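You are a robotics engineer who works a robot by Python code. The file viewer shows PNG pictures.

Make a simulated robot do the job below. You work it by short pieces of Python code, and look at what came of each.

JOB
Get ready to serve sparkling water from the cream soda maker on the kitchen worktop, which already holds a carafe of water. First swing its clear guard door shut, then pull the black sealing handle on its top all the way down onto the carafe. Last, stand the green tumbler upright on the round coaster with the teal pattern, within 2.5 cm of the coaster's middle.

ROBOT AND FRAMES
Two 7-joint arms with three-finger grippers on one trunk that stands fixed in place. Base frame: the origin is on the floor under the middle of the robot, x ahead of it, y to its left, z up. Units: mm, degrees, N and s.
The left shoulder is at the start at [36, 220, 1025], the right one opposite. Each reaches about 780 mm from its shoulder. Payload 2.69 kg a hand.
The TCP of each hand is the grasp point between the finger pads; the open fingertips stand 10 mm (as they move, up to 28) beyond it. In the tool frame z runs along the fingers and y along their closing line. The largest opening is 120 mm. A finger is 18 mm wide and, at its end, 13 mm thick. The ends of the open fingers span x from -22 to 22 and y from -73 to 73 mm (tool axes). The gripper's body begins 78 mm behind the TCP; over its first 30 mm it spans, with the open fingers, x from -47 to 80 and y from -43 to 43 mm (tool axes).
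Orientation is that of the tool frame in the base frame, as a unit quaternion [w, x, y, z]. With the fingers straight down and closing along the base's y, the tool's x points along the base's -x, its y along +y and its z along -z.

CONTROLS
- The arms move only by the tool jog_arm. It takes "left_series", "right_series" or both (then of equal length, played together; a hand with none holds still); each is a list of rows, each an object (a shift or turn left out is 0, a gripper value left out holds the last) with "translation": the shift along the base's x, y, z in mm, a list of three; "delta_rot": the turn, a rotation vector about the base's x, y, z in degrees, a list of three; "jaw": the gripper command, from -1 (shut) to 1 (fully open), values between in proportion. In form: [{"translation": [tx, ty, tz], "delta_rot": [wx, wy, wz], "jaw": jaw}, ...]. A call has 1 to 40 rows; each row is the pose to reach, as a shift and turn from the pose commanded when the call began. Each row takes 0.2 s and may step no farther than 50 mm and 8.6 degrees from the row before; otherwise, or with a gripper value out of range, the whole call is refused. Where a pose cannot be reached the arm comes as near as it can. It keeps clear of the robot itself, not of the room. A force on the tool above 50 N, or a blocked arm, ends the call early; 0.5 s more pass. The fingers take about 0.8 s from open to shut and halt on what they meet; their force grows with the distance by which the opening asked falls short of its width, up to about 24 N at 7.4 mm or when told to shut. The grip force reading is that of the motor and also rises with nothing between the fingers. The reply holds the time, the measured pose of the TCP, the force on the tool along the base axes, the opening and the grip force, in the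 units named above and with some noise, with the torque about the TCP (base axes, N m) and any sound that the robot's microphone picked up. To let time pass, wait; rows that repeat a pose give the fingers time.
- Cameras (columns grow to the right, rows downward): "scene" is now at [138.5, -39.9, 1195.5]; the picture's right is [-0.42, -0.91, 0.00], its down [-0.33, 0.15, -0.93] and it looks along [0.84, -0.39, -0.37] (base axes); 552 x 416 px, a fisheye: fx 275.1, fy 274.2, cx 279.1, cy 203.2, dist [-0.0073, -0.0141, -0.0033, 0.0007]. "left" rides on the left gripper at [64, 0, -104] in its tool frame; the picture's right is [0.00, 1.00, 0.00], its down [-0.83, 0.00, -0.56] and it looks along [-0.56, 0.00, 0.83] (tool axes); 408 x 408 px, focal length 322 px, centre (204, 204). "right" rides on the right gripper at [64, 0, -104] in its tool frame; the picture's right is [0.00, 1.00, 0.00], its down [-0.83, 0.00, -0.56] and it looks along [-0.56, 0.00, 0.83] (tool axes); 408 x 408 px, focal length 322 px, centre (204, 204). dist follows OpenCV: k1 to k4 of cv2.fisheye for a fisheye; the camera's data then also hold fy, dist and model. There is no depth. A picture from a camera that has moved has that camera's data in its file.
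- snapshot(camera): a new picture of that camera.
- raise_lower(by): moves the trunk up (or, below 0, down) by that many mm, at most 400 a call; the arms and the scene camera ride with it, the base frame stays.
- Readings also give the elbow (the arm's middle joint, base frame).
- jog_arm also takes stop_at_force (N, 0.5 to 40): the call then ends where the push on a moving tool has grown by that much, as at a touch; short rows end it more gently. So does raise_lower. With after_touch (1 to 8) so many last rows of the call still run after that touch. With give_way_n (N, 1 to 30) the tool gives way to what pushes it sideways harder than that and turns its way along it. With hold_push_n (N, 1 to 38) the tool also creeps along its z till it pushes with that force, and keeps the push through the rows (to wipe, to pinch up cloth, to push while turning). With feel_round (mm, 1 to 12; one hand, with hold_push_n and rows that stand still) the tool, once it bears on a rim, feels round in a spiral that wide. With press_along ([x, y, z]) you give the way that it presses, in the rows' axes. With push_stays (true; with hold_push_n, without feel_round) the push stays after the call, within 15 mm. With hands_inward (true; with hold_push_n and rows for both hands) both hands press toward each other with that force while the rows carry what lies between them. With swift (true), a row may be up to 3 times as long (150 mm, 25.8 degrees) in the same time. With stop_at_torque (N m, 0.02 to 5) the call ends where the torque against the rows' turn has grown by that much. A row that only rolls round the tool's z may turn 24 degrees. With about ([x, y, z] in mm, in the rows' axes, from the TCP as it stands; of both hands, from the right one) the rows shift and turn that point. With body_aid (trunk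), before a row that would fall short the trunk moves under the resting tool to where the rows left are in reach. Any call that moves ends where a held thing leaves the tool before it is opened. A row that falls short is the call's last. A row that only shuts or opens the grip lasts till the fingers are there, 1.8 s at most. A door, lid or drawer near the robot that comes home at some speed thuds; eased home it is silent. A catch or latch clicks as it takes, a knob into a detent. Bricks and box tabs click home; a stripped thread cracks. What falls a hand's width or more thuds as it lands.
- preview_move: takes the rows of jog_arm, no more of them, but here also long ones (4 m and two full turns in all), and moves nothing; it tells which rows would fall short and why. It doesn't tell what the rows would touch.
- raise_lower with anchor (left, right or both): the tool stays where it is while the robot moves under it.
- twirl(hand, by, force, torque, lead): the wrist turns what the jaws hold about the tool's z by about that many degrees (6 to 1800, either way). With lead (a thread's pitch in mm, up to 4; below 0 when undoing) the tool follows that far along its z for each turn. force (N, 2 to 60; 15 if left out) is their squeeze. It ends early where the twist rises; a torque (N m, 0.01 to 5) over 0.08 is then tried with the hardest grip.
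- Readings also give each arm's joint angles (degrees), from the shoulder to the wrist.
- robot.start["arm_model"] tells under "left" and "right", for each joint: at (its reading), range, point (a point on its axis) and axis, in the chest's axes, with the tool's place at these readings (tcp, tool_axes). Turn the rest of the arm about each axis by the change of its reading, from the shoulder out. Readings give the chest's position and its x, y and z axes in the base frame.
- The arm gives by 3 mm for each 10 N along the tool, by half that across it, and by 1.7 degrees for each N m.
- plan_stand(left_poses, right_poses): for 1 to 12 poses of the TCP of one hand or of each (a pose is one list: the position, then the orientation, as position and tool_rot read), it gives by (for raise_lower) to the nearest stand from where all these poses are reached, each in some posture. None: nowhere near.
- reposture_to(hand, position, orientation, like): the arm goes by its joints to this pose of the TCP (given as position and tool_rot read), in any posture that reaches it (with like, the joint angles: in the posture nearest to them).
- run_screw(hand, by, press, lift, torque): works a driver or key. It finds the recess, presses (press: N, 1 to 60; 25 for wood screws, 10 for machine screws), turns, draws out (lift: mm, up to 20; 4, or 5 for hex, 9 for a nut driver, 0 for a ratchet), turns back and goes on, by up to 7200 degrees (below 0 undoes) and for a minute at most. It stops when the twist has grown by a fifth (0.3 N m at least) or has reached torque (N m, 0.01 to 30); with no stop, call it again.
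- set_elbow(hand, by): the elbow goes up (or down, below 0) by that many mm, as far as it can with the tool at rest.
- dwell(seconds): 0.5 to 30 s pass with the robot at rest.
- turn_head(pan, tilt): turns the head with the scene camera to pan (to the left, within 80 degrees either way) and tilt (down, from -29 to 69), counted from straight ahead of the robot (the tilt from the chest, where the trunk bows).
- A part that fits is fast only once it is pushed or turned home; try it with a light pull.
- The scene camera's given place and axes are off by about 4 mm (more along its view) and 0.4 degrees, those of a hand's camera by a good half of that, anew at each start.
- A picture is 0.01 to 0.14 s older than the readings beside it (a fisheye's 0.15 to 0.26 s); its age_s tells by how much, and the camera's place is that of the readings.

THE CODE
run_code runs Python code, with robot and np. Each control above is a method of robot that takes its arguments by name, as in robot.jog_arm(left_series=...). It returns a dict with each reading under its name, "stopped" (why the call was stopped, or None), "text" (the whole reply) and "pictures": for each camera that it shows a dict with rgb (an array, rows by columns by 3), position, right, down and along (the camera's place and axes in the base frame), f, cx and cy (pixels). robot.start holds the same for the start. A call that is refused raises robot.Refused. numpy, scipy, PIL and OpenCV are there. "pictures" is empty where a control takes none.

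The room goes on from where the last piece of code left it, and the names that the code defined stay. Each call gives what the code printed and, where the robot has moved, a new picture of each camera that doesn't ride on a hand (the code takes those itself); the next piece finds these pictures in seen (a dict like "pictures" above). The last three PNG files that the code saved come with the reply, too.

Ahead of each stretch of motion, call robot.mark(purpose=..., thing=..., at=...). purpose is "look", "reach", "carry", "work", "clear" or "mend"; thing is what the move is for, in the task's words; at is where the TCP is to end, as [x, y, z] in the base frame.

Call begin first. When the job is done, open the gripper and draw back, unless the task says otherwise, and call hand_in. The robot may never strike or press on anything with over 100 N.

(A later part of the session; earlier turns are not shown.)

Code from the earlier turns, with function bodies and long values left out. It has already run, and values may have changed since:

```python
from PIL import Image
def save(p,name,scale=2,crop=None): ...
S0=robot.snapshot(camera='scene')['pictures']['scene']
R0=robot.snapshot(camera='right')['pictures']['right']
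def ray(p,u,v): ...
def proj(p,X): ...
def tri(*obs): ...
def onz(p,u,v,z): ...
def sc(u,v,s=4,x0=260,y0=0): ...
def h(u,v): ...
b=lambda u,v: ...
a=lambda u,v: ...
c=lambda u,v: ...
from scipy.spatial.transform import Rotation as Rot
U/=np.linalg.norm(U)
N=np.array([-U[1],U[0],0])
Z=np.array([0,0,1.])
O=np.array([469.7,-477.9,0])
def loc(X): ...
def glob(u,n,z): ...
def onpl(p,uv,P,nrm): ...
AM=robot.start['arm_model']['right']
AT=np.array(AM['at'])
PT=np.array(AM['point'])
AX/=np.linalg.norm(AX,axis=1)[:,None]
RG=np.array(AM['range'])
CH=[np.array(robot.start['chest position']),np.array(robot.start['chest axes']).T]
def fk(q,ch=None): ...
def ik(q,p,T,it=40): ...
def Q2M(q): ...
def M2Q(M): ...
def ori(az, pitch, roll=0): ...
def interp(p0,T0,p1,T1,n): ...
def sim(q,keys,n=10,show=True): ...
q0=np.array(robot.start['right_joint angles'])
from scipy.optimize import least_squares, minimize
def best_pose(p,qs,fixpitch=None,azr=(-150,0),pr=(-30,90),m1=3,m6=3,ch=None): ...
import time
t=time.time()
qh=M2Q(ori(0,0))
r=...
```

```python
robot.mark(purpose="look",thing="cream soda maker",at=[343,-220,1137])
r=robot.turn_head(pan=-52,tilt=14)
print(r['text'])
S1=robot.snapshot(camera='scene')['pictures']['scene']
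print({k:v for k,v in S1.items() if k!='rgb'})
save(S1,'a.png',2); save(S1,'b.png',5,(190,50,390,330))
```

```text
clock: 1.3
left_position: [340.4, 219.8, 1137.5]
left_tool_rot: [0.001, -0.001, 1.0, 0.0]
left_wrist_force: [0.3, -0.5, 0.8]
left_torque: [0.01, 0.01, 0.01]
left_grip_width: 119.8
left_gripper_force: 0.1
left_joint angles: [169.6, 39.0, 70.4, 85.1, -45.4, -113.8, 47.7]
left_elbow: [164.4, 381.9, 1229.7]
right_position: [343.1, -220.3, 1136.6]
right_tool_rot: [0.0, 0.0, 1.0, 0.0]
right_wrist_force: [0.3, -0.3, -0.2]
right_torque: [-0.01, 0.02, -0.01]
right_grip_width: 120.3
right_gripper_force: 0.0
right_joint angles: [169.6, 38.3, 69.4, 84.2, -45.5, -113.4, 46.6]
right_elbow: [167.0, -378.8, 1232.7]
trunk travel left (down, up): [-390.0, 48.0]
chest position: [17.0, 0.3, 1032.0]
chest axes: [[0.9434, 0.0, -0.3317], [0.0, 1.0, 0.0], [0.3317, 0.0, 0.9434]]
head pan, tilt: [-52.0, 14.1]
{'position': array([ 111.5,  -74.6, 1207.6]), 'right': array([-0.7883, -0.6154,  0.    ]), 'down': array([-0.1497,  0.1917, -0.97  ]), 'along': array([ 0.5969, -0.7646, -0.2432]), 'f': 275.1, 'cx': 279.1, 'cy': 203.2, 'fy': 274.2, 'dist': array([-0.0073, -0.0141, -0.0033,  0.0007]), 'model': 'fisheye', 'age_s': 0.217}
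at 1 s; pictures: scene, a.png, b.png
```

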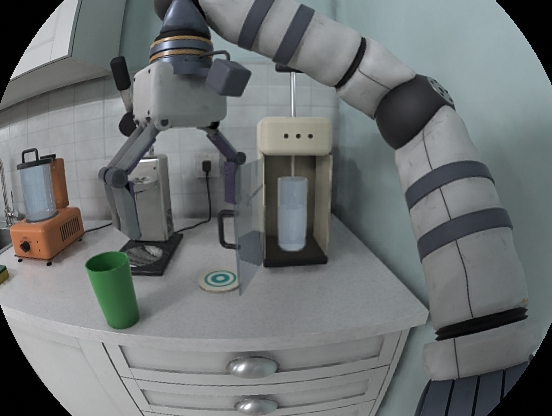

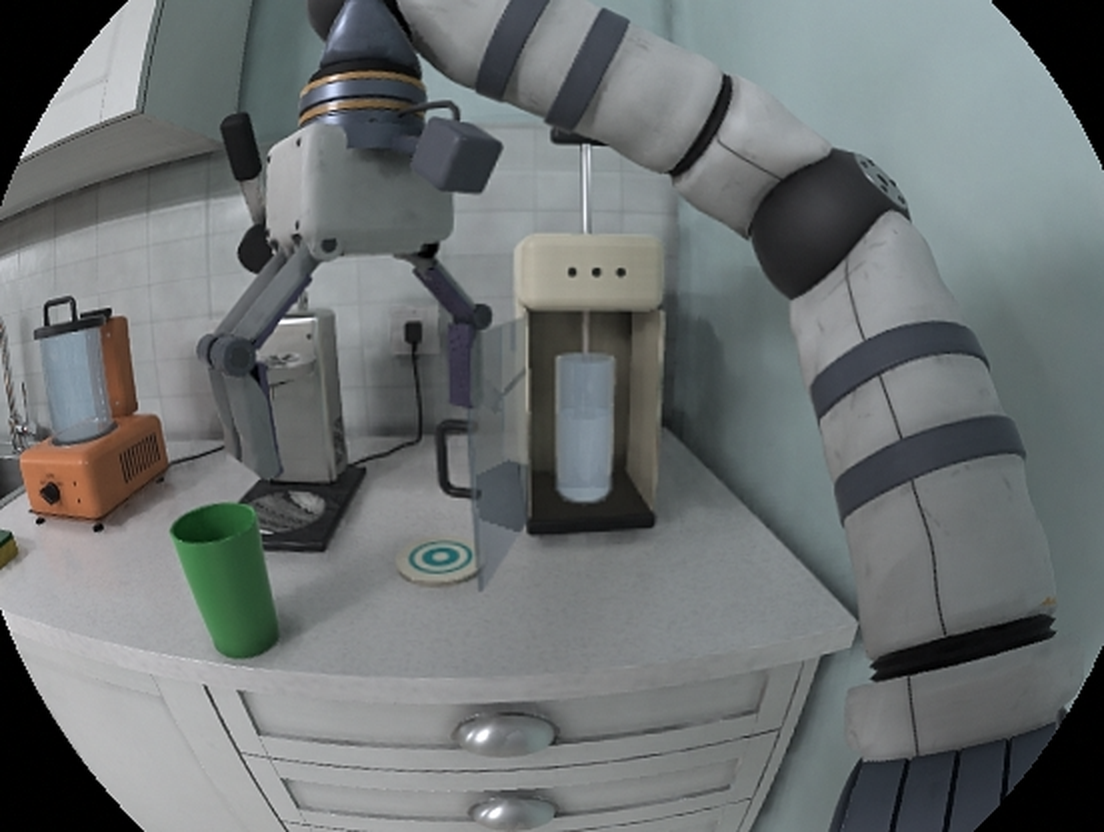

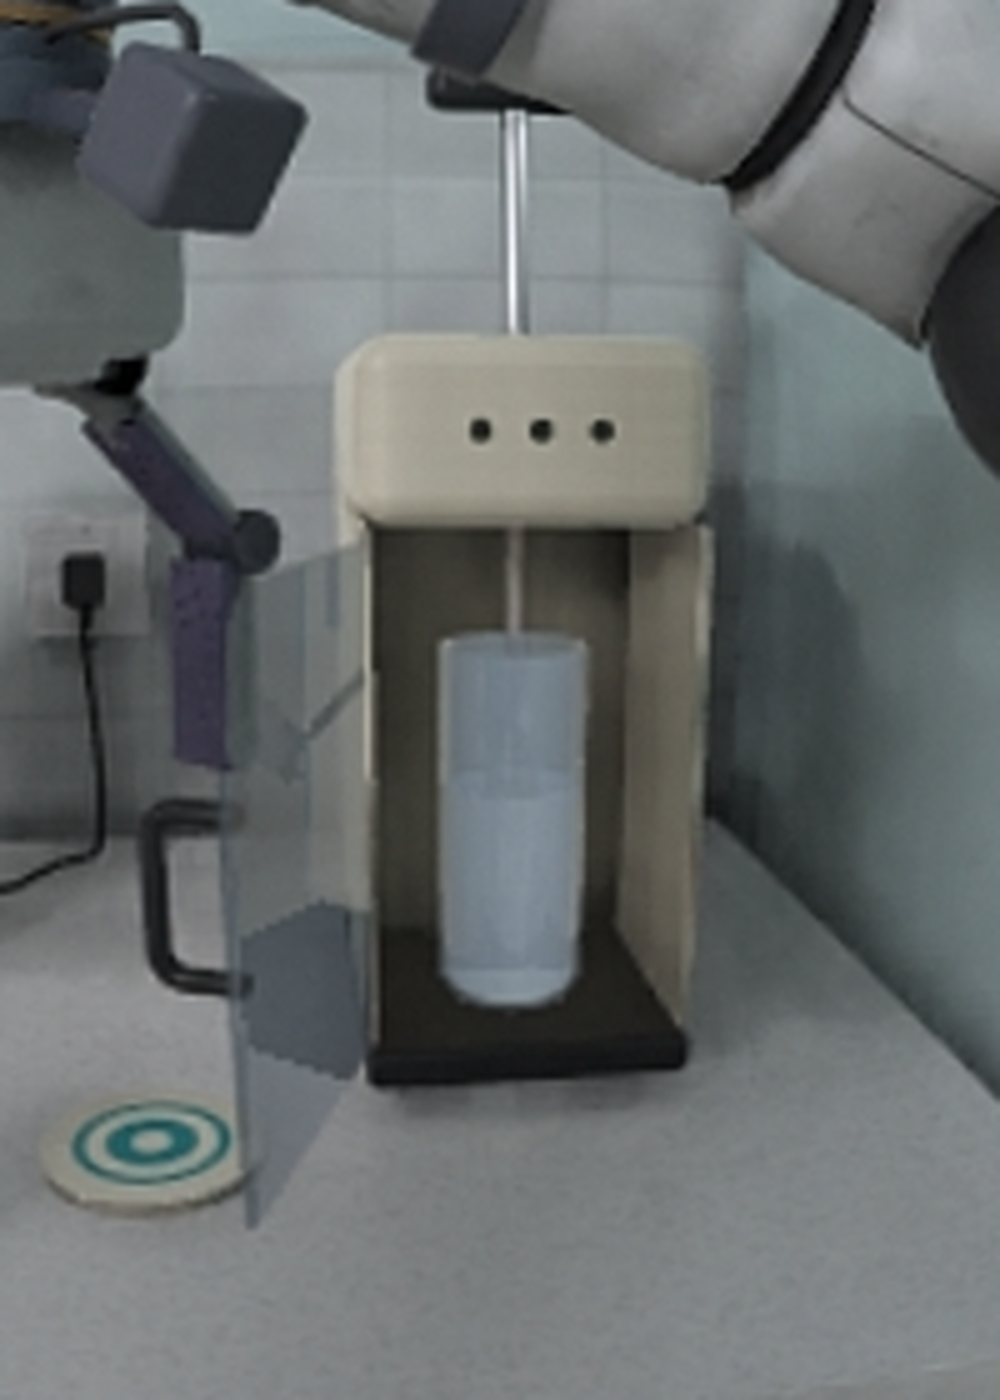

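```python
d=lambda u,v: sc(u,v,5,190,50)
def T2(*o):
    X,e=tri(*o);return loc(X),e
def blob(p,uv,r=3):
    g=p['rgb'].astype(float).mean(2);x,y=int(round(uv[0])),int(round(uv[1]))
    w=g[y-r:y+r+1,x-r:x+r+1];w=np.clip(np.percentile(w,85)-w-8,0,None)
    yy,xx=np.mgrid[y-r:y+r+1,x-r:x+r+1];return (xx*w).sum()/w.sum(),(yy*w).sum()/w.sum()
for p0,p1 in ((c(474,776),d(480,430)),(c(567,791),d(541,430)),(c(659,807),d(602,430))):
    print('btn',T2((S0,*blob(S0,p0,4)),(S1,*blob(S1,p1,4))))
print('rodtop',T2((S0,*c(520,265)),(S1,*d(513,110))))
print('coaster',T2((S0,*sc(380,961)),(S1,*d(152,1141))),T2((S1,*d(152,1141)),(R0,*h(142,423))))
print('doorcorner',T2((S1,*d(251,1228)),(R0,*h(155,291))))
print('FL',T2((S0,*b(470,857)),(S1,*d(369,1086))),loc(onz(S1,*d(369,1086),927)),'FR',T2((S0,*b(950,920)),(S1,*d(688,1068))),loc(onz(S1,*d(688,1068),927)))
print('door top at hinge',loc(onpl(S1,d(360,541),glob(0,5,0),N)),'bottom',loc(onpl(S1,d(358,1075),glob(0,5,0),N)),'tip top',loc(onpl(S1,d(232,585),glob(0,141,0),N)))
print('rod',loc(onpl(S1,d(513,110),glob(-71,0,0),U)),loc(onpl(S1,d(517,335),glob(-71,0,0),U)),'tube',loc(onpl(S1,d(515,560),glob(-71,0,0),U)))
print('counter end',loc(onz(S1,*h(858,622),927)),loc(onz(S1,*d(710,820),927)),loc(onz(S1,*d(995,1103),927)), T2((S1,*h(858,622)),(S0,*sc(633,663,4,380,150))))
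print('tile corner',loc(onpl(S1,d(745,300),glob(0,-397,0),N)))
print('elbow px',proj(S1,[167,-378.8,1232.7])*2)
E=np.array([167,-378.8,1232.7])
for uv in ((750,235),(790,298),(860,152),(905,205)):
    o,dd=ray(S1,*h(*uv));X=o+dd*((E-o)@dd);print(np.linalg.norm(X-E).round(),loc(X))
```

```text
btn (array([-4.7500e+01,  2.0000e-01,  1.2079e+03]), [0.3, 0.3])
btn (array([ -70.6,    5.7, 1207.9]), [0.4, 0.4])
btn (array([ -95.2,    5.2, 1208. ]), [0.5, 0.5])
rodtop (array([ -64.4,  -25.4, 1344.8]), [0.0, 0.0])
coaster (array([ 94.2,  25.3, 917.9]), [0.4, 0.4]) (array([ 90.6,  58.8, 937.3]), [0.7, 0.7])
doorcorner (array([ 49.5, 139.9, 947.3]), [0.9, 0.9])
FL (array([-3.000e-01, -3.300e+00,  9.262e+02]), [0.8, 0.8]) [  0.   -3.4 927. ] FR (array([-147.3,  -10.2,  922.5]), [0.3, 0.3]) [-144.7   -2.1  927. ]
door top at hinge [3.0000e-01 5.0000e+00 1.1649e+03] bottom [  5.   5. 937.] tip top [  44.3  141.  1163.8]
rod [ -71.   -66.3 1354.7] [ -71.   -56.3 1250.3] tube [ -71.   -59.1 1150.7]
counter end [-271.8  225.9  927. ] [-273.7 -394.5  927. ] [-271.    60.7  927. ] (array([-291.1,  206.8,  908.5]), [1.1, 1.1])
tile corner [-289.9 -397.  1306. ]
elbow px [[826.29610817 236.94470245]]
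43.0 [-108.4  263.7 1231.2]
40.0 [-129.2  273.6 1198. ]
52.0 [-155.6  303.6 1279.1]
49.0 [-177.4  314.6 1253. ]
at 1 s; pictures: none, as the robot has not moved
```

```python
def az_p(T):
    z=T[:,2];az=np.degrees(np.arctan2(z[1],z[0]));p=np.degrees(np.arcsin(-z[2]))
    M=ori(az,p).T@T
    return az,p,np.degrees(np.arctan2(M[1,0],M[0,0]))
def best2(tip,minin,m1=1,m6=3):
    def f(q):
        p,T,P,A=fk(q);return p+T[:,2]*28,T,P
    cons=[{'type':'eq','fun':lambda q:(f(q)[0]-tip)/10},{'type':'ineq','fun':lambda q:10*(-f(q)[1][:,2]@N-minin)}]
    bd=[tuple(r) for r in RG];bd[0]=(-60,170-m1);bd[5]=(-115+m6,115-m6)
    r=minimize(lambda q:-((fk(q)[2][3]-O)@U)/10,np.array([165,55,60,85,-110,-105,80.]),constraints=cons,bounds=bd,method='SLSQP',options=dict(maxiter=200))
    q=r.x;_,T,P=f(q)
    return r.success,np.round(az_p(T)),q.round(),loc(P[3]).round(),loc(P[5]).round()
np.set_printoptions(suppress=True,linewidth=200)
for tip in ((-80,20,1140),(-100,20,1140),(-80,20,1060),(-80,20,990),(-132,50,1060)):
    for mi in (0.15,0.3,0.45,0.6):
        print(tip,mi,*best2(glob(*tip),mi))
```

```text
(-80, 20, 1140) 0.15 True [ 30.  54. 121.] [ 169.   64.   77.   43.  -73. -112.   80.] [-244.  252. 1154.] [-222.   57. 1340.]
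(-80, 20, 1140) 0.3 True [ 8. 60. 93.] [ 169.   66.   81.   59.  -85. -112.   80.] [-252.  252. 1148.] [-179.   94. 1355.]
(-80, 20, 1140) 0.45 True [-17.  59.  63.] [ 169.   68.   81.   73.  -94. -112.   80.] [-258.  252. 1141.] [-141.  132. 1353.]
(-80, 20, 1140) 0.6 True [-36.  52.  40.] [ 169.   69.   80.   87. -103. -112.   80.] [-264.  252. 1134.] [-106.  169. 1337.]
(-100, 20, 1140) 0.15 True [ 32.  47. 124.] [ 169.   69.   82.   44.  -73. -112.   80.] [-264.  252. 1135.] [-265.   57. 1322.]
(-100, 20, 1140) 0.3 True [ 13.  55. 100.] [ 169.   71.   85.   60.  -85. -112.   80.] [-270.  254. 1129.] [-223.   94. 1343.]
(-100, 20, 1140) 0.45 True [-9. 56. 73.] [ 169.   72.   86.   74.  -94. -112.   80.] [-275.  254. 1123.] [-182.  132. 1346.]
(-100, 20, 1140) 0.6 True [-29.  51.  49.] [ 169.   74.   85.   88. -103. -112.   80.] [-280.  254. 1116.] [-144.  169. 1334.]
(-80, 20, 1060) 0.15 True [ -75.  -45. -110.] [115. -23. -55. 109. -91. -78.  80.] [ 134.  360. 1034.] [  8. 173. 885.]
(-80, 20, 1060) 0.3 True [-63.  72.  16.] [ 169.   61.   59.   73.  -89. -112.   80.] [-232.  248. 1158.] [ -57.   94. 1296.]
(-80, 20, 1060) 0.45 True [-63.  62.   9.] [ 169.   66.   62.   87.  -98. -112.   80.] [-248.  247. 1142.] [ -46.  132. 1279.]
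(-80, 20, 1060) 0.6 True [-63.  51.   3.] [ 169.   69.   63.  100. -107. -112.   80.] [-260.  247. 1128.] [ -33.  169. 1253.]
(-80, 20, 990) 0.15 True [ -75.  -34. -111.] [115. -23. -45. 110. -91. -77.  80.] [ 135.  362. 1035.] [ 20. 200. 851.]
(-80, 20, 990) 0.3 True [ -75.  -34. -111.] [115. -23. -45. 110. -91. -77.  80.] [ 135.  362. 1035.] [ 20. 200. 851.]
(-80, 20, 990) 0.45 True [ -79.  -34. -105.] [115. -23. -45. 107. -87. -76.  80.] [ 135.  362. 1034.] [ 33. 192. 851.]
(-80, 20, 990) 0.6 True [ -75.  -34. -111.] [115. -23. -45. 110. -91. -77.  80.] [ 135.  362. 1035.] [ 20. 200. 851.]
(-132, 50, 1060) 0.15 True [ 31.  50. 116.] [ 154.   89.   98.   72.  -76. -112.   80.] [-318.  266. 1051.] [-286.   87. 1251.]
(-132, 50, 1060) 0.3 True [12. 56. 93.] [ 158.   90.   96.   85.  -85. -112.   80.] [-321.  268. 1049.] [-249.  124. 1266.]
(-132, 50, 1060) 0.45 True [-10.  56.  68.] [ 160.   91.   95.   97.  -93. -112.   80.] [-324.  270. 1045.] [-213.  162. 1267.]
(-132, 50, 1060) 0.6 True [-29.  51.  45.] [ 159.   92.   94.  109. -102. -112.   80.] [-326.  272. 1040.] [-177.  199. 1254.]
at 1 s; pictures: none, as the robot has not moved
```

```python
SH=fk(q0)[2][1]
def arm_solutions(p,T,seed=None):
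    # sweep j1 and solve the other six joints
    out=[];q=np.array(seed if seed is not None else [169,45,45,95,-100,-100,90.])
    for j1 in (169,165,160,150,140):
        def res(x):
            pp,TT,_,_=fk(np.r_[j1,x]);return np.r_[(pp-p),200*Rot.from_matrix(T@TT.T).as_rotvec()]
        s=least_squares(res,q[1:],max_nfev=30)
        if s.cost<1:
            q=np.r_[j1,s.x];out.append(q)
    return out
def sol169(p,T,j1=169,seed=[45,45,95,-100,-100,90.]):
    def res(x):
        pp,TT,_,_=fk(np.r_[j1,x]);return np.r_[(pp-p),200*Rot.from_matrix(T@TT.T).as_rotvec()]
    s=least_squares(res,seed,max_nfev=30);return np.r_[j1,s.x],s.cost
for tip in ((-90,15,985),(-90,15,1010),(-70,15,1010),(-70,15,1060),(-70,15,1120)):
    print(tip,'(elbow u, j5, j6)')
    for az in (-75,-85,-95,-105,-115):
        row=[]
        for pit in (0,10,20,30,45,60):
            T=ori(az,pit);q,cst=sol169(glob(*tip)-28*T[:,2],T)
            row.append('%5d %4d %4d'%(loc(fk(q)[2][3])[0],q[4],q[5]) if cst<1 else '      --       ')
        print('  ',az,' | '.join(row))
```

```text
(-90, 15, 985) (elbow u, j5, j6)
   -75       --        |  -191 -132 -107 |  -234 -132 -110 |  -251 -125 -109 |  -259 -113 -107 |  -258 -100 -106
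   -85       --        |       --        |  -172 -114 -103 |  -209 -114 -107 |  -232 -107 -107 |  -239  -96 -105
   -95       --        |       --        |       --        |  -151  -98  -98 |  -198  -97 -104 |  -217  -91 -104
   -105       --        |       --        |       --        |       --        |  -149  -83  -96 |  -190  -82 -101
   -115       --        |       --        |       --        |       --        |       --        |  -147  -66  -94
(-90, 15, 1010) (elbow u, j5, j6)
   -75  -112 -126  -98 |  -218 -137 -113 |  -241 -132 -113 |  -251 -125 -112 |  -256 -112 -110 |  -251 -100 -108
   -85       --        |  -133 -114 -101 |  -191 -118 -109 |  -214 -115 -110 |  -229 -106 -110 |  -233  -96 -108
   -95       --        |       --        |  -112  -97  -95 |  -166 -102 -105 |  -198  -98 -107 |  -212  -91 -107
   -105       --        |       --        |       --        |       --        |  -156  -86 -102 |  -186  -83 -105
   -115       --        |       --        |       --        |       --        |       --        |  -146  -68  -99
(-70, 15, 1010) (elbow u, j5, j6)
   -75       --        |  -181 -129 -108 |  -215 -127 -109 |  -231 -120 -109 |  -239 -109 -107 |  -237  -96 -105
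   -85       --        |       --        |  -157 -111 -103 |  -189 -109 -106 |  -210 -102 -106 |  -217  -92 -105
   -95       --        |       --        |       --        |  -131  -94  -98 |  -174  -93 -103 |  -193  -86 -103
   -105       --        |       --        |       --        |       --        |  -118  -75  -93 |  -161  -75 -100
   -115       --        |       --        |       --        |       --        |       --        |       --       
(-70, 15, 1060) (elbow u, j5, j6)
   -75  -185 -138 -116 |  -211 -134 -116 |  -224 -128 -114 |  -229 -120 -113 |  -230 -108 -111 |  -222  -96 -110
   -85   -78 -110  -98 |  -155 -118 -111 |  -180 -116 -113 |  -194 -112 -113 |  -203 -103 -111 |  -202  -92 -110
   -95       --        |       --        |  -123 -100 -105 |  -151 -100 -108 |  -171  -95 -109 |  -178  -86 -109
   -105       --        |       --        |       --        |   -59  -70  -89 |  -126  -80 -103 |  -146  -75 -105
   -115       --        |       --        |       --        |       --        |       --        |       --       
(-70, 15, 1120) (elbow u, j5, j6)
   -75  -213 -146 -120 |  -219 -137 -119 |  -221 -128 -118 |  -219 -120 -117 |  -212 -108 -116 |  -195  -96 -115
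   -85  -162 -130 -119 |  -177 -126 -119 |  -185 -120 -118 |  -188 -114 -117 |  -186 -104 -116 |  -174  -92 -114
   -95   -84 -107 -107 |  -124 -111 -114 |  -141 -109 -115 |  -150 -105 -115 |  -154  -97 -114 |  -147  -84 -112
   -105       --        |       --        |   -46  -76  -95 |   -92  -85 -106 |  -108  -80 -108 |   -97  -58 -105
   -115       --        |       --        |       --        |       --        |       --        |       --
at 1 s; pictures: none, as the robot has not moved
```

```python
from scipy.interpolate import CubicSpline, PchipInterpolator
from scipy.spatial.transform import RotationSpline
last=r
def cur():
    return np.array(last['right_position'],float),Q2M(last['right_tool_rot'])
def path(keys,vmax=38,wmax=7.5,start=None,ramp=3,nmin=2):
    ks=[start or cur()]+list(keys)
    P=np.array([k[0] for k in ks]);Rs=Rot.from_matrix([k[1] for k in ks])
    t=np.r_[0,np.cumsum([max(np.linalg.norm(P[i+1]-P[i])/vmax,np.degrees((Rs[i+1]*Rs[i].inv()).magnitude())/wmax,1e-3) for i in range(len(ks)-1)])]
    cs=CubicSpline(t,P,bc_type='natural');rs=RotationSpline(t,Rs)
    tt=np.linspace(0,t[-1],400);pp=cs(tt);rr=rs(tt)
    s=np.r_[0,np.cumsum(np.maximum(np.linalg.norm(np.diff(pp,axis=0),axis=1)/vmax,np.degrees((rr[1:]*rr[:-1].inv()).magnitude())/wmax))]
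    n=nmin
    while True:
        v=np.array([min(1,(i+1)/ramp,(n-i)/ramp) for i in range(n)])
        if v.sum()>=s[-1]:break
        n+=1
    ti=np.interp(np.cumsum(v)/v.sum()*s[-1],s,tt)
    return [(cs(x),rs(x).as_matrix()) for x in ti]
def rows(poses,jaw=None,start=None):
    p0,T0=start or cur();out=[]
    for i,(p,T) in enumerate(poses):
        d_={"translation":[round(float(x),2) for x in p-p0],"delta_rot":[round(float(x),3) for x in np.degrees(Rot.from_matrix(T@T0.T).as_rotvec())]}
        j=jaw(i,len(poses)) if callable(jaw) else jaw
        if j is not None:d_["jaw"]=float(j)
        out.append(d_)
    return out
def box(x,y,z,st=8):
    g=np.meshgrid(*[np.linspace(a_,b_,max(2,int(abs(b_-a_)/st)+1)) for a_,b_ in (x,y,z)]);return np.stack([k.ravel() for k in g],1)
def handpts(w=0):
    tip=28-18*(w/120)**2;hw=w/2
    return np.r_[box((-9,9),(-hw-13,-hw),(tip-25,tip)),box((-22,22),(hw,hw+13),(tip-25,tip)),
      box((-10,10),(-hw-24,-hw),(tip-62,tip-30)),box((-24,24),(hw,hw+24),(tip-62,tip-30)),
      box((-24,24),(-max(35,hw),max(35,hw)),(-78,tip-62)),box((-47,47),(-43,43),(-220,-78)),box((47,88),(-16,16),(-125,-85))]
HG=glob(1,3,0)
def doorax(a):
    a=np.radians(a);dv=-U*np.cos(a)+N*np.sin(a);return dv,U*np.sin(a)+N*np.cos(a)
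def dbox(X,lo,hi): return np.linalg.norm(np.maximum(0,np.maximum(np.array(lo)-X,X-np.array(hi))),axis=1).min()
def clear(p,T,a,w=0):
    X=handpts(w)@T.T+p;Lc=np.stack([(X-O)@U,(X-O)@N,X[:,2]],1);dv,nv=doorax(a);D=np.stack([(X-HG)@dv,(X-HG)@nv,X[:,2]],1)
    return dict(door=round(dbox(D,(0,-2,945),(146,2,1165))),hdl=round(dbox(D,(127,0,1025),(141,35,1097))),mach=round(dbox(Lc,(-144,-240,927),(0,0,1246))),cup=round(dbox(Lc,(217,151,927),(291,225,1036))),press=round(dbox(Lc,(215,-200,927),(350,30,1450))))
def simposes(poses,q=None,a=None,w=0,every=1):
    q=np.array(last['right_joint angles']) if q is None else q
    for i,(p,T) in enumerate(poses):
        q,e=ik(q,p,T);P=fk(q)[2]
        if i%every==0 or i==len(poses)-1:
            print(i,loc(p).round(),np.round(az_p(T)),q.round(),'elb',loc(P[3]).round(),'e',round(e,1),clear(p,T,a[i] if hasattr(a,'__len__') else a,w) if a is not None else '')
    return q
TIPS=np.r_[box((-9,9),(-13,0),(20,28)),box((-22,22),(0,13),(20,28))]
def doorpose(a,r_,z,az,pit,gap=0):
    T=ori(az,pit);dv,nv=doorax(a);off=TIPS@T.T-28*T[:,2]
    return HG+dv*r_+nv*(2+gap-(off@nv).min())+z*Z-28*T[:,2],T
pre=doorpose(109.5,80,1098,-102,32,gap=14)
P1=path([(glob(128,195,1135),ori(-55,58)),pre])
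q=simposes(P1,a=109.5,every=2)
angs=np.linspace(109.5,0,12)
def dp(a,gap=0): return doorpose(a,np.interp(a,[0,109],[76,80]),np.interp(a,[20,90,109.5],[1050,1090,1098]),np.interp(a,[20,109.5],[-93,-102]),np.interp(a,[20,109.5],[30,32]),gap)
P2=[dp(a_) for a_ in angs]
simposes(P2,q,a=angs)
print(robot.preview_move(right_series=rows(P1+P2))['text'])
```

```text
0 [  92.  270. 1137.] [-28.  89. -25.] [ 170.   38.   69.   85.  -46. -113.   49.] elb [-149.  283. 1234.] e 0.0 {'door': 95, 'hdl': 123, 'mach': 228, 'cup': 129, 'press': 216}
2 [ 105.  258. 1138.] [-29.  82. -16.] [ 170.   38.   70.   86.  -52. -110.   59.] elb [-146.  286. 1236.] e 0.0 {'door': 91, 'hdl': 116, 'mach': 225, 'cup': 118, 'press': 215}
4 [ 117.  243. 1138.] [-33.  75.  -8.] [ 170.   36.   70.   88.  -59. -108.   71.] elb [-141.  288. 1239.] e 0.0 {'door': 88, 'hdl': 104, 'mach': 224, 'cup': 112, 'press': 205}
6 [ 126.  225. 1138.] [-41.  67.  -3.] [ 170.   34.   69.   89.  -65. -107.   83.] elb [-133.  292. 1243.] e 0.0 {'door': 84, 'hdl': 88, 'mach': 224, 'cup': 105, 'press': 181}
8 [ 129.  203. 1136.] [-51.  60.  -0.] [ 170.   31.   65.   89.  -71. -107.   94.] elb [-119.  298. 1248.] e 0.0 {'door': 76, 'hdl': 69, 'mach': 212, 'cup': 99, 'press': 159}
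10 [ 124.  177. 1132.] [-64.  53.  -1.] [ 169.   27.   60.   86.  -76. -109.  103.] elb [ -99.  304. 1251.] e 0.0 {'door': 55, 'hdl': 45, 'mach': 183, 'cup': 101, 'press': 142}
12 [ 111.  147. 1127.] [-78.  46.  -2.] [ 166.   23.   53.   80.  -80. -113.  108.] elb [ -74.  306. 1248.] e 0.0 {'door': 36, 'hdl': 18, 'mach': 149, 'cup': 97, 'press': 124}
14 [  94.  115. 1120.] [-91.  39.  -2.] [ 162.   18.   45.   72.  -83. -115.  111.] elb [ -45.  306. 1239.] e 0.0 {'door': 25, 'hdl': 0, 'mach': 113, 'cup': 74, 'press': 101}
16 [  78.   87. 1114.] [-100.   33.   -1.] [ 158.   13.   35.   63.  -82. -115.  112.] elb [ -17.  307. 1226.] e 0.0 {'door': 16, 'hdl': 10, 'mach': 80, 'cup': 61, 'press': 83}
17 [  75.   82. 1113.] [-102.   32.   -0.] [ 157.   12.   32.   60.  -82. -115.  112.] elb [ -10.  307. 1222.] e 0.1 {'door': 14, 'hdl': 12, 'mach': 74, 'cup': 60, 'press': 78}
0 [  62.   86. 1113.] [-102.   32.    0.] [ 160.   14.   32.   66.  -81. -115.  114.] elb [ -26.  306. 1230.] e 0.0 {'door': 0, 'hdl': 12, 'mach': 69, 'cup': 67, 'press': 89}
1 [  48.   93. 1109.] [-101.   32.   -0.] [ 163.   17.   32.   73.  -81. -114.  117.] elb [ -46.  306. 1239.] e 0.0 {'door': 0, 'hdl': 9, 'mach': 67, 'cup': 72, 'press': 103}
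2 [  33.   96. 1104.] [-100.   32.    0.] [ 166.   20.   32.   80.  -81. -113.  120.] elb [ -64.  306. 1245.] e 0.0 {'door': 0, 'hdl': 8, 'mach': 66, 'cup': 77, 'press': 117}
3 [  18.   97. 1099.] [-99.  31.   0.] [ 168.   23.   31.   86.  -82. -112.  121.] elb [ -82.  304. 1248.] e 0.0 {'door': 0, 'hdl': 10, 'mach': 66, 'cup': 85, 'press': 128}
4 [   5.   96. 1093.] [-98.  31.   0.] [ 170.   25.   30.   90.  -84. -112.  123.] elb [ -97.  301. 1248.] e 0.0 {'door': 0, 'hdl': 16, 'mach': 64, 'cup': 94, 'press': 137}
5 [  -8.   92. 1087.] [-97.  31.   0.] [ 170.   30.   33.   94.  -88. -114.  123.] elb [-116.  290. 1240.] e 0.0 {'door': 0, 'hdl': 21, 'mach': 60, 'cup': 104, 'press': 145}
6 [ -20.   86. 1081.] [-96.  31.  -0.] [ 170.   34.   34.   97.  -92. -115.  123.] elb [-132.  281. 1232.] e 0.0 {'door': 0, 'hdl': 25, 'mach': 54, 'cup': 115, 'press': 150}
7 [ -30.   80. 1076.] [-95.  30.  -0.] [ 170.   37.   35.   99.  -95. -115.  123.] elb [-144.  274. 1224.] e 0.0 {'door': 0, 'hdl': 30, 'mach': 47, 'cup': 122, 'press': 155}
8 [ -40.   72. 1070.] [-94.  30.   0.] [ 170.   40.   35.  100.  -98. -115.  122.] elb [-156.  269. 1217.] e 0.0 {'door': 0, 'hdl': 35, 'mach': 39, 'cup': 124, 'press': 157}
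9 [ -47.   62. 1064.] [-93.  30.  -0.] [ 170.   42.   34.  101. -101. -114.  120.] elb [-164.  264. 1211.] e 0.1 {'door': 0, 'hdl': 37, 'mach': 29, 'cup': 124, 'press': 158}
10 [ -53.   51. 1064.] [-93.  30.  -0.] [ 170.   43.   33.  100. -102. -113.  119.] elb [-168.  263. 1208.] e 0.0 {'door': 0, 'hdl': 38, 'mach': 18, 'cup': 128, 'press': 154}
11 [ -57.   38. 1064.] [-93.  30.  -0.] [ 169.   44.   32.   97. -104. -111.  116.] elb [-168.  261. 1205.] e 0.0 {'door': 0, 'hdl': 39, 'mach': 5, 'cup': 131, 'press': 147}
every row is in reach
at 1 s; pictures: scene
```

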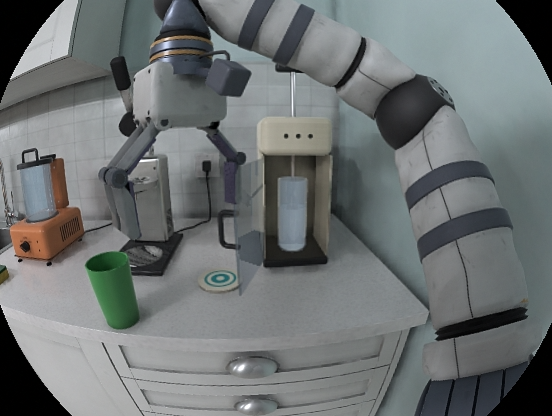

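```python
def dp(a,gap=0): return doorpose(a,np.interp(a,[0,109],[78,80]),np.interp(a,[15,90,109.5],[1050,1098,1110]),np.interp(a,[0,40,109.5],[-94,-97,-102]),np.interp(a,[20,109.5],[30,32]),gap)
pre=dp(109.5,14)
P1=path([(glob(138,190,1158),ori(-55,58)),pre])
q=simposes(P1,a=109.5,every=2)
P2=[dp(a_) for a_ in angs]
simposes(P2,q,a=angs,every=2)
print(robot.preview_move(right_series=rows(P1+P2))['text'])
```

```text
0 [  93.  270. 1138.] [-28.  89. -25.] [ 170.   38.   69.   84.  -46. -113.   49.] elb [-148.  284. 1234.] e 0.0 {'door': 95, 'hdl': 123, 'mach': 228, 'cup': 129, 'press': 215}
2 [ 108.  256. 1145.] [-29.  82. -16.] [ 170.   36.   70.   83.  -52. -111.   58.] elb [-140.  289. 1239.] e 0.0 {'door': 92, 'hdl': 117, 'mach': 225, 'cup': 120, 'press': 211}
4 [ 124.  239. 1152.] [-33.  75.  -8.] [ 170.   34.   70.   83.  -59. -109.   69.] elb [-131.  294. 1245.] e 0.1 {'door': 92, 'hdl': 106, 'mach': 223, 'cup': 119, 'press': 199}
6 [ 135.  220. 1157.] [-41.  67.  -3.] [ 170.   31.   68.   82.  -65. -108.   80.] elb [-119.  301. 1250.] e 0.0 {'door': 90, 'hdl': 95, 'mach': 223, 'cup': 112, 'press': 173}
8 [ 139.  198. 1159.] [-51.  60.  -0.] [ 170.   27.   65.   80.  -71. -108.   90.] elb [-104.  308. 1255.] e 0.0 {'door': 82, 'hdl': 80, 'mach': 214, 'cup': 109, 'press': 150}
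10 [ 133.  172. 1155.] [-64.  53.  -1.] [ 169.   23.   59.   78.  -76. -110.   97.] elb [ -85.  314. 1256.] e 0.0 {'door': 63, 'hdl': 60, 'mach': 186, 'cup': 110, 'press': 133}
12 [ 118.  144. 1147.] [-78.  46.  -2.] [ 166.   20.   53.   73.  -80. -113.  103.] elb [ -62.  315. 1251.] e 0.0 {'door': 43, 'hdl': 34, 'mach': 151, 'cup': 115, 'press': 118}
14 [  98.  113. 1137.] [-91.  39.  -2.] [ 163.   16.   43.   67.  -82. -115.  107.] elb [ -37.  315. 1242.] e 0.0 {'door': 29, 'hdl': 16, 'mach': 114, 'cup': 89, 'press': 97}
16 [  79.   87. 1127.] [-100.   33.   -1.] [ 159.   12.   33.   60.  -81. -115.  109.] elb [ -13.  313. 1229.] e 0.0 {'door': 17, 'hdl': 23, 'mach': 80, 'cup': 71, 'press': 82}
17 [  75.   82. 1125.] [-102.   32.   -0.] [ 158.   11.   31.   58.  -81. -115.  109.] elb [  -7.  312. 1225.] e 0.0 {'door': 14, 'hdl': 22, 'mach': 74, 'cup': 70, 'press': 78}
0 [  62.   86. 1125.] [-102.   32.    0.] [ 161.   13.   31.   64.  -80. -115.  112.] elb [ -24.  312. 1234.] e 0.0 {'door': 0, 'hdl': 18, 'mach': 69, 'cup': 76, 'press': 89}
2 [  33.   96. 1112.] [-101.   32.   -0.] [ 166.   18.   30.   78.  -80. -113.  118.] elb [ -61.  310. 1248.] e 0.0 {'door': 0, 'hdl': 13, 'mach': 67, 'cup': 83, 'press': 116}
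4 [   5.   96. 1100.] [-99.  31.  -0.] [ 170.   24.   30.   88.  -83. -112.  122.] elb [ -94.  304. 1250.] e 0.0 {'door': 0, 'hdl': 16, 'mach': 65, 'cup': 96, 'press': 135}
6 [ -20.   87. 1086.] [-98.  31.  -0.] [ 170.   33.   33.   95.  -90. -115.  123.] elb [-126.  284. 1235.] e 0.0 {'door': 0, 'hdl': 25, 'mach': 55, 'cup': 114, 'press': 146}
8 [ -40.   72. 1074.] [-96.  30.   0.] [ 170.   38.   33.   98.  -96. -115.  122.] elb [-149.  272. 1222.] e 0.0 {'door': 0, 'hdl': 35, 'mach': 40, 'cup': 125, 'press': 151}
10 [ -54.   51. 1064.] [-95.  30.  -0.] [ 170.   42.   32.   98. -101. -112.  119.] elb [-162.  265. 1212.] e 0.0 {'door': 0, 'hdl': 36, 'mach': 18, 'cup': 127, 'press': 149}
11 [ -59.   38. 1064.] [-94.  30.  -0.] [ 170.   43.   31.   97. -102. -110.  117.] elb [-166.  263. 1209.] e 0.0 {'door': 0, 'hdl': 37, 'mach': 5, 'cup': 131, 'press': 145}
every row is in reach
at 1 s; pictures: scene
```

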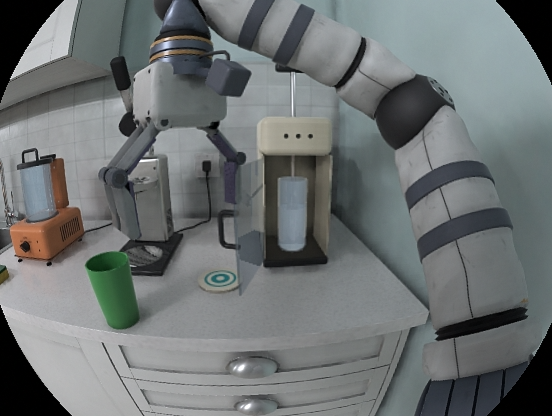

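```python
def rep(r):
    global last
    last=r
    print('stopped:',r['stopped'],'| t',r['clock'],'| tcp',r['right_position'],loc(r['right_position']),np.round(az_p(Q2M(r['right_tool_rot'])),1))
    F=np.array(r['right_wrist_force']);print(' F',F,'F(u,n)',round(F@U,1),round(F@N,1),'M',r['right_torque'],'w',r['right_grip_width'],r['right_gripper_force'])
    print(' q',r['right_joint angles'],'elbow',loc(r['right_elbow']),'chest',r['chest position'])
    known=('clock','left_','right_','trunk','chest','head')
    for l in r['text'].split('\n'):
        if not l.startswith(known):print(' >',l)
def snap(cam): return robot.snapshot(camera=cam)['pictures'][cam]
robot.mark(purpose="reach",thing="clear guard door",at=[float(x) for x in pre[0].round()])
r=robot.jog_arm(right_series=rows(P1,jaw=lambda i,n:max(-1,1-2*(i+1)/6)));rep(r)
S2=snap('scene');R2=snap('right')
save(S2,'a.png',4,(130,40,390,330));save(R2,'b.png')
```

```text
stopped: None | t 5.4 | tcp [467.6, -365.9, 1127.1] [  76.9   81.4 1127.1] [-102.1   31.7   -0. ]
 F [-0.6 -0.9  0. ] F(u,n) -1.1 -0.2 M [-0.02, -0.04, 0.0] w 0.1 19.7
 q [157.1, 10.2, 30.9, 56.6, -81.0, -115.1, 108.7] elbow [  -4.2  312.4 1222.4] chest [16.8, 0.3, 1032.4]
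 > right joints allow a turn about the tool's z of: [60.0, -280.0]
at 5 s; pictures: scene, a.png, b.png
```

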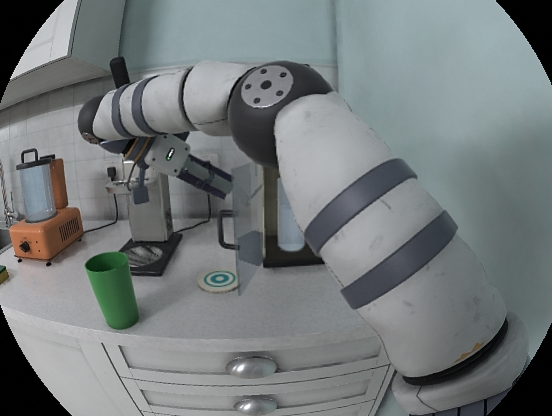

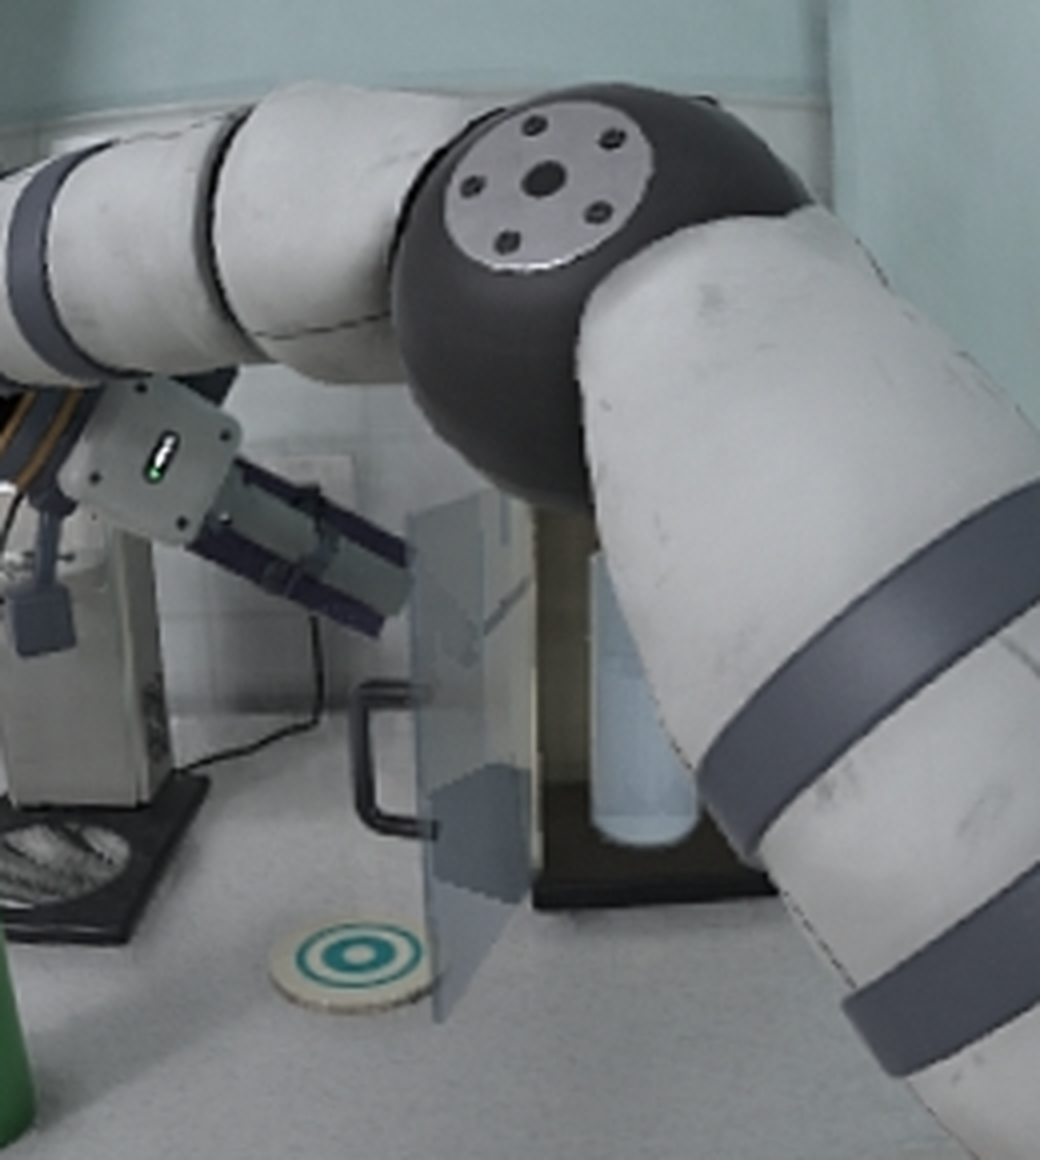

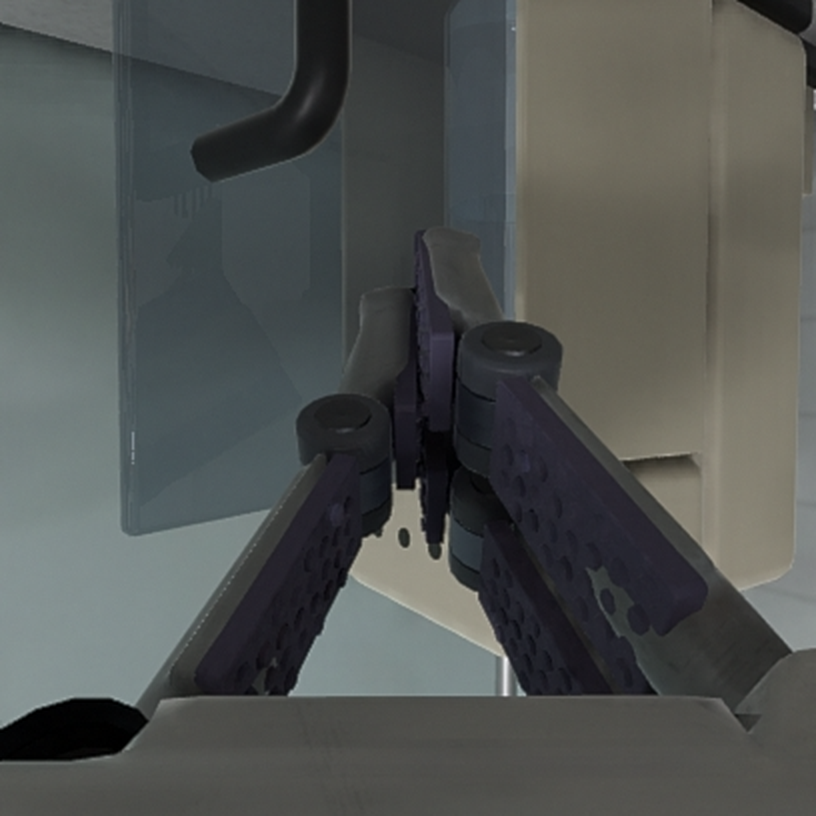

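```python
def vline(*obs):
    A=[];B=[]
    for o_ in obs:
        o,dd=ray(*o_);n_=np.array([-dd[1],dd[0]]);n_/=np.linalg.norm(n_);A.append(n_);B.append(n_@o[:2])
    x=np.linalg.lstsq(np.array(A),np.array(B),rcond=None)[0];return loc([x[0],x[1],0])[:2],(np.array(A)@x-B).round(1)
print('rod',vline((R2,*h(506,675)),(S1,*d(517,320)),(S0,*c(520,600))))
print('carafe',vline((S1,*d(513,700)),(S0,*b(790,200))))
print('door tip top',T2((R2,*h(128,533)),(S1,*d(232,585))))
print('side wall front edge',vline((R2,*h(520,150)),(S1,*d(370,800))))
print('btn1',T2((R2,*h(435,550)),(S1,*d(480,430))),'btn2',T2((R2,*h(404,537)),(S1,*d(541,430))))
print('handle post',T2((R2,*h(200,160)),(S1,*d(240,817))))
```

```text
rod (array([-76.2, -83.5]), array([-0.1, -0.8,  0.8]))
carafe (array([-73.8, -78.6]), array([-0., -0.]))
door tip top (array([  44.2,  126.2, 1158.7]), [3.5, 3.5])
side wall front edge (array([ -3.9, -21.6]), array([0., 0.]))
btn1 (array([ -51.4,  -18.8, 1203.9]), [4.5, 4.5]) btn2 (array([ -76.5,  -18.9, 1203.6]), [5.1, 5.1])
handle post (array([  46.1,  112.4, 1083.4]), [2.2, 2.2])
at 5 s; pictures: none, as the robot has not moved
```

```python
def avg(cam,n=6):
    ps=[snap(cam) for _ in range(n)];p=dict(ps[0]);p['rgb']=np.mean([x['rgb'] for x in ps],0).round().astype(np.uint8);return p
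S2=avg('scene');R2=avg('right')
print({k:v for k,v in S2.items() if k!='rgb'},{k:v for k,v in R2.items() if k!='rgb'})
from PIL import ImageDraw
def over(p,name,scale,crop,pts,gain=1):
    im=Image.fromarray(np.clip(p['rgb']*float(gain),0,255).astype(np.uint8)).crop(crop);im=im.resize((im.width*scale,im.height*scale),Image.BICUBIC);dr=ImageDraw.Draw(im)
    if len(pts):
      for u,v in proj(p,np.array(pts)):
        x=(u-crop[0]+.5)*scale-.5;y=(v-crop[1]+.5)*scale-.5;dr.ellipse((x-2,y-2,x+2,y+2),fill=(255,0,0))
    im.save(name)
p2,T2_=cur();p0_=np.array(robot.start['right_position']);T0_=Q2M(robot.start['right_tool_rot'])
over(S1,'a.png',6,(80,140,260,340),[p0_+T0_@np.array(x) for x in [(9,-60,10),(-9,-60,10),(9,-73,10),(22,60,10),(22,73,10),(-22,73,10)]])
over(S2,'b.png',8,(140,130,280,300),[p2+T2_@np.array(x) for x in [(9,-13,28),(-9,-13,28),(22,0,28),(-22,0,28),(22,0,0),(-22,0,0)]])
```

```text
{'position': array([ 111.2,  -74.6, 1208.1]), 'right': array([-0.7883, -0.6153, -0.0001]), 'down': array([-0.1496,  0.1918, -0.97  ]), 'along': array([ 0.5968, -0.7646, -0.2432]), 'f': 275.1, 'cx': 279.1, 'cy': 203.2, 'fy': 274.2, 'dist': array([-0.0073, -0.0141, -0.0033,  0.0007]), 'model': 'fisheye', 'age_s': 0.217} {'position': array([ 491.4, -245.4, 1126.4]), 'right': array([ 0.9791, -0.2035, -0.004 ]), 'down': array([0.0108, 0.0329, 0.9994]), 'along': array([-0.2033, -0.9785,  0.0343]), 'f': 322.1, 'cx': 204.0, 'cy': 204.0, 'age_s': 0.043}
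at 5 s; pictures: a.png, b.png
```

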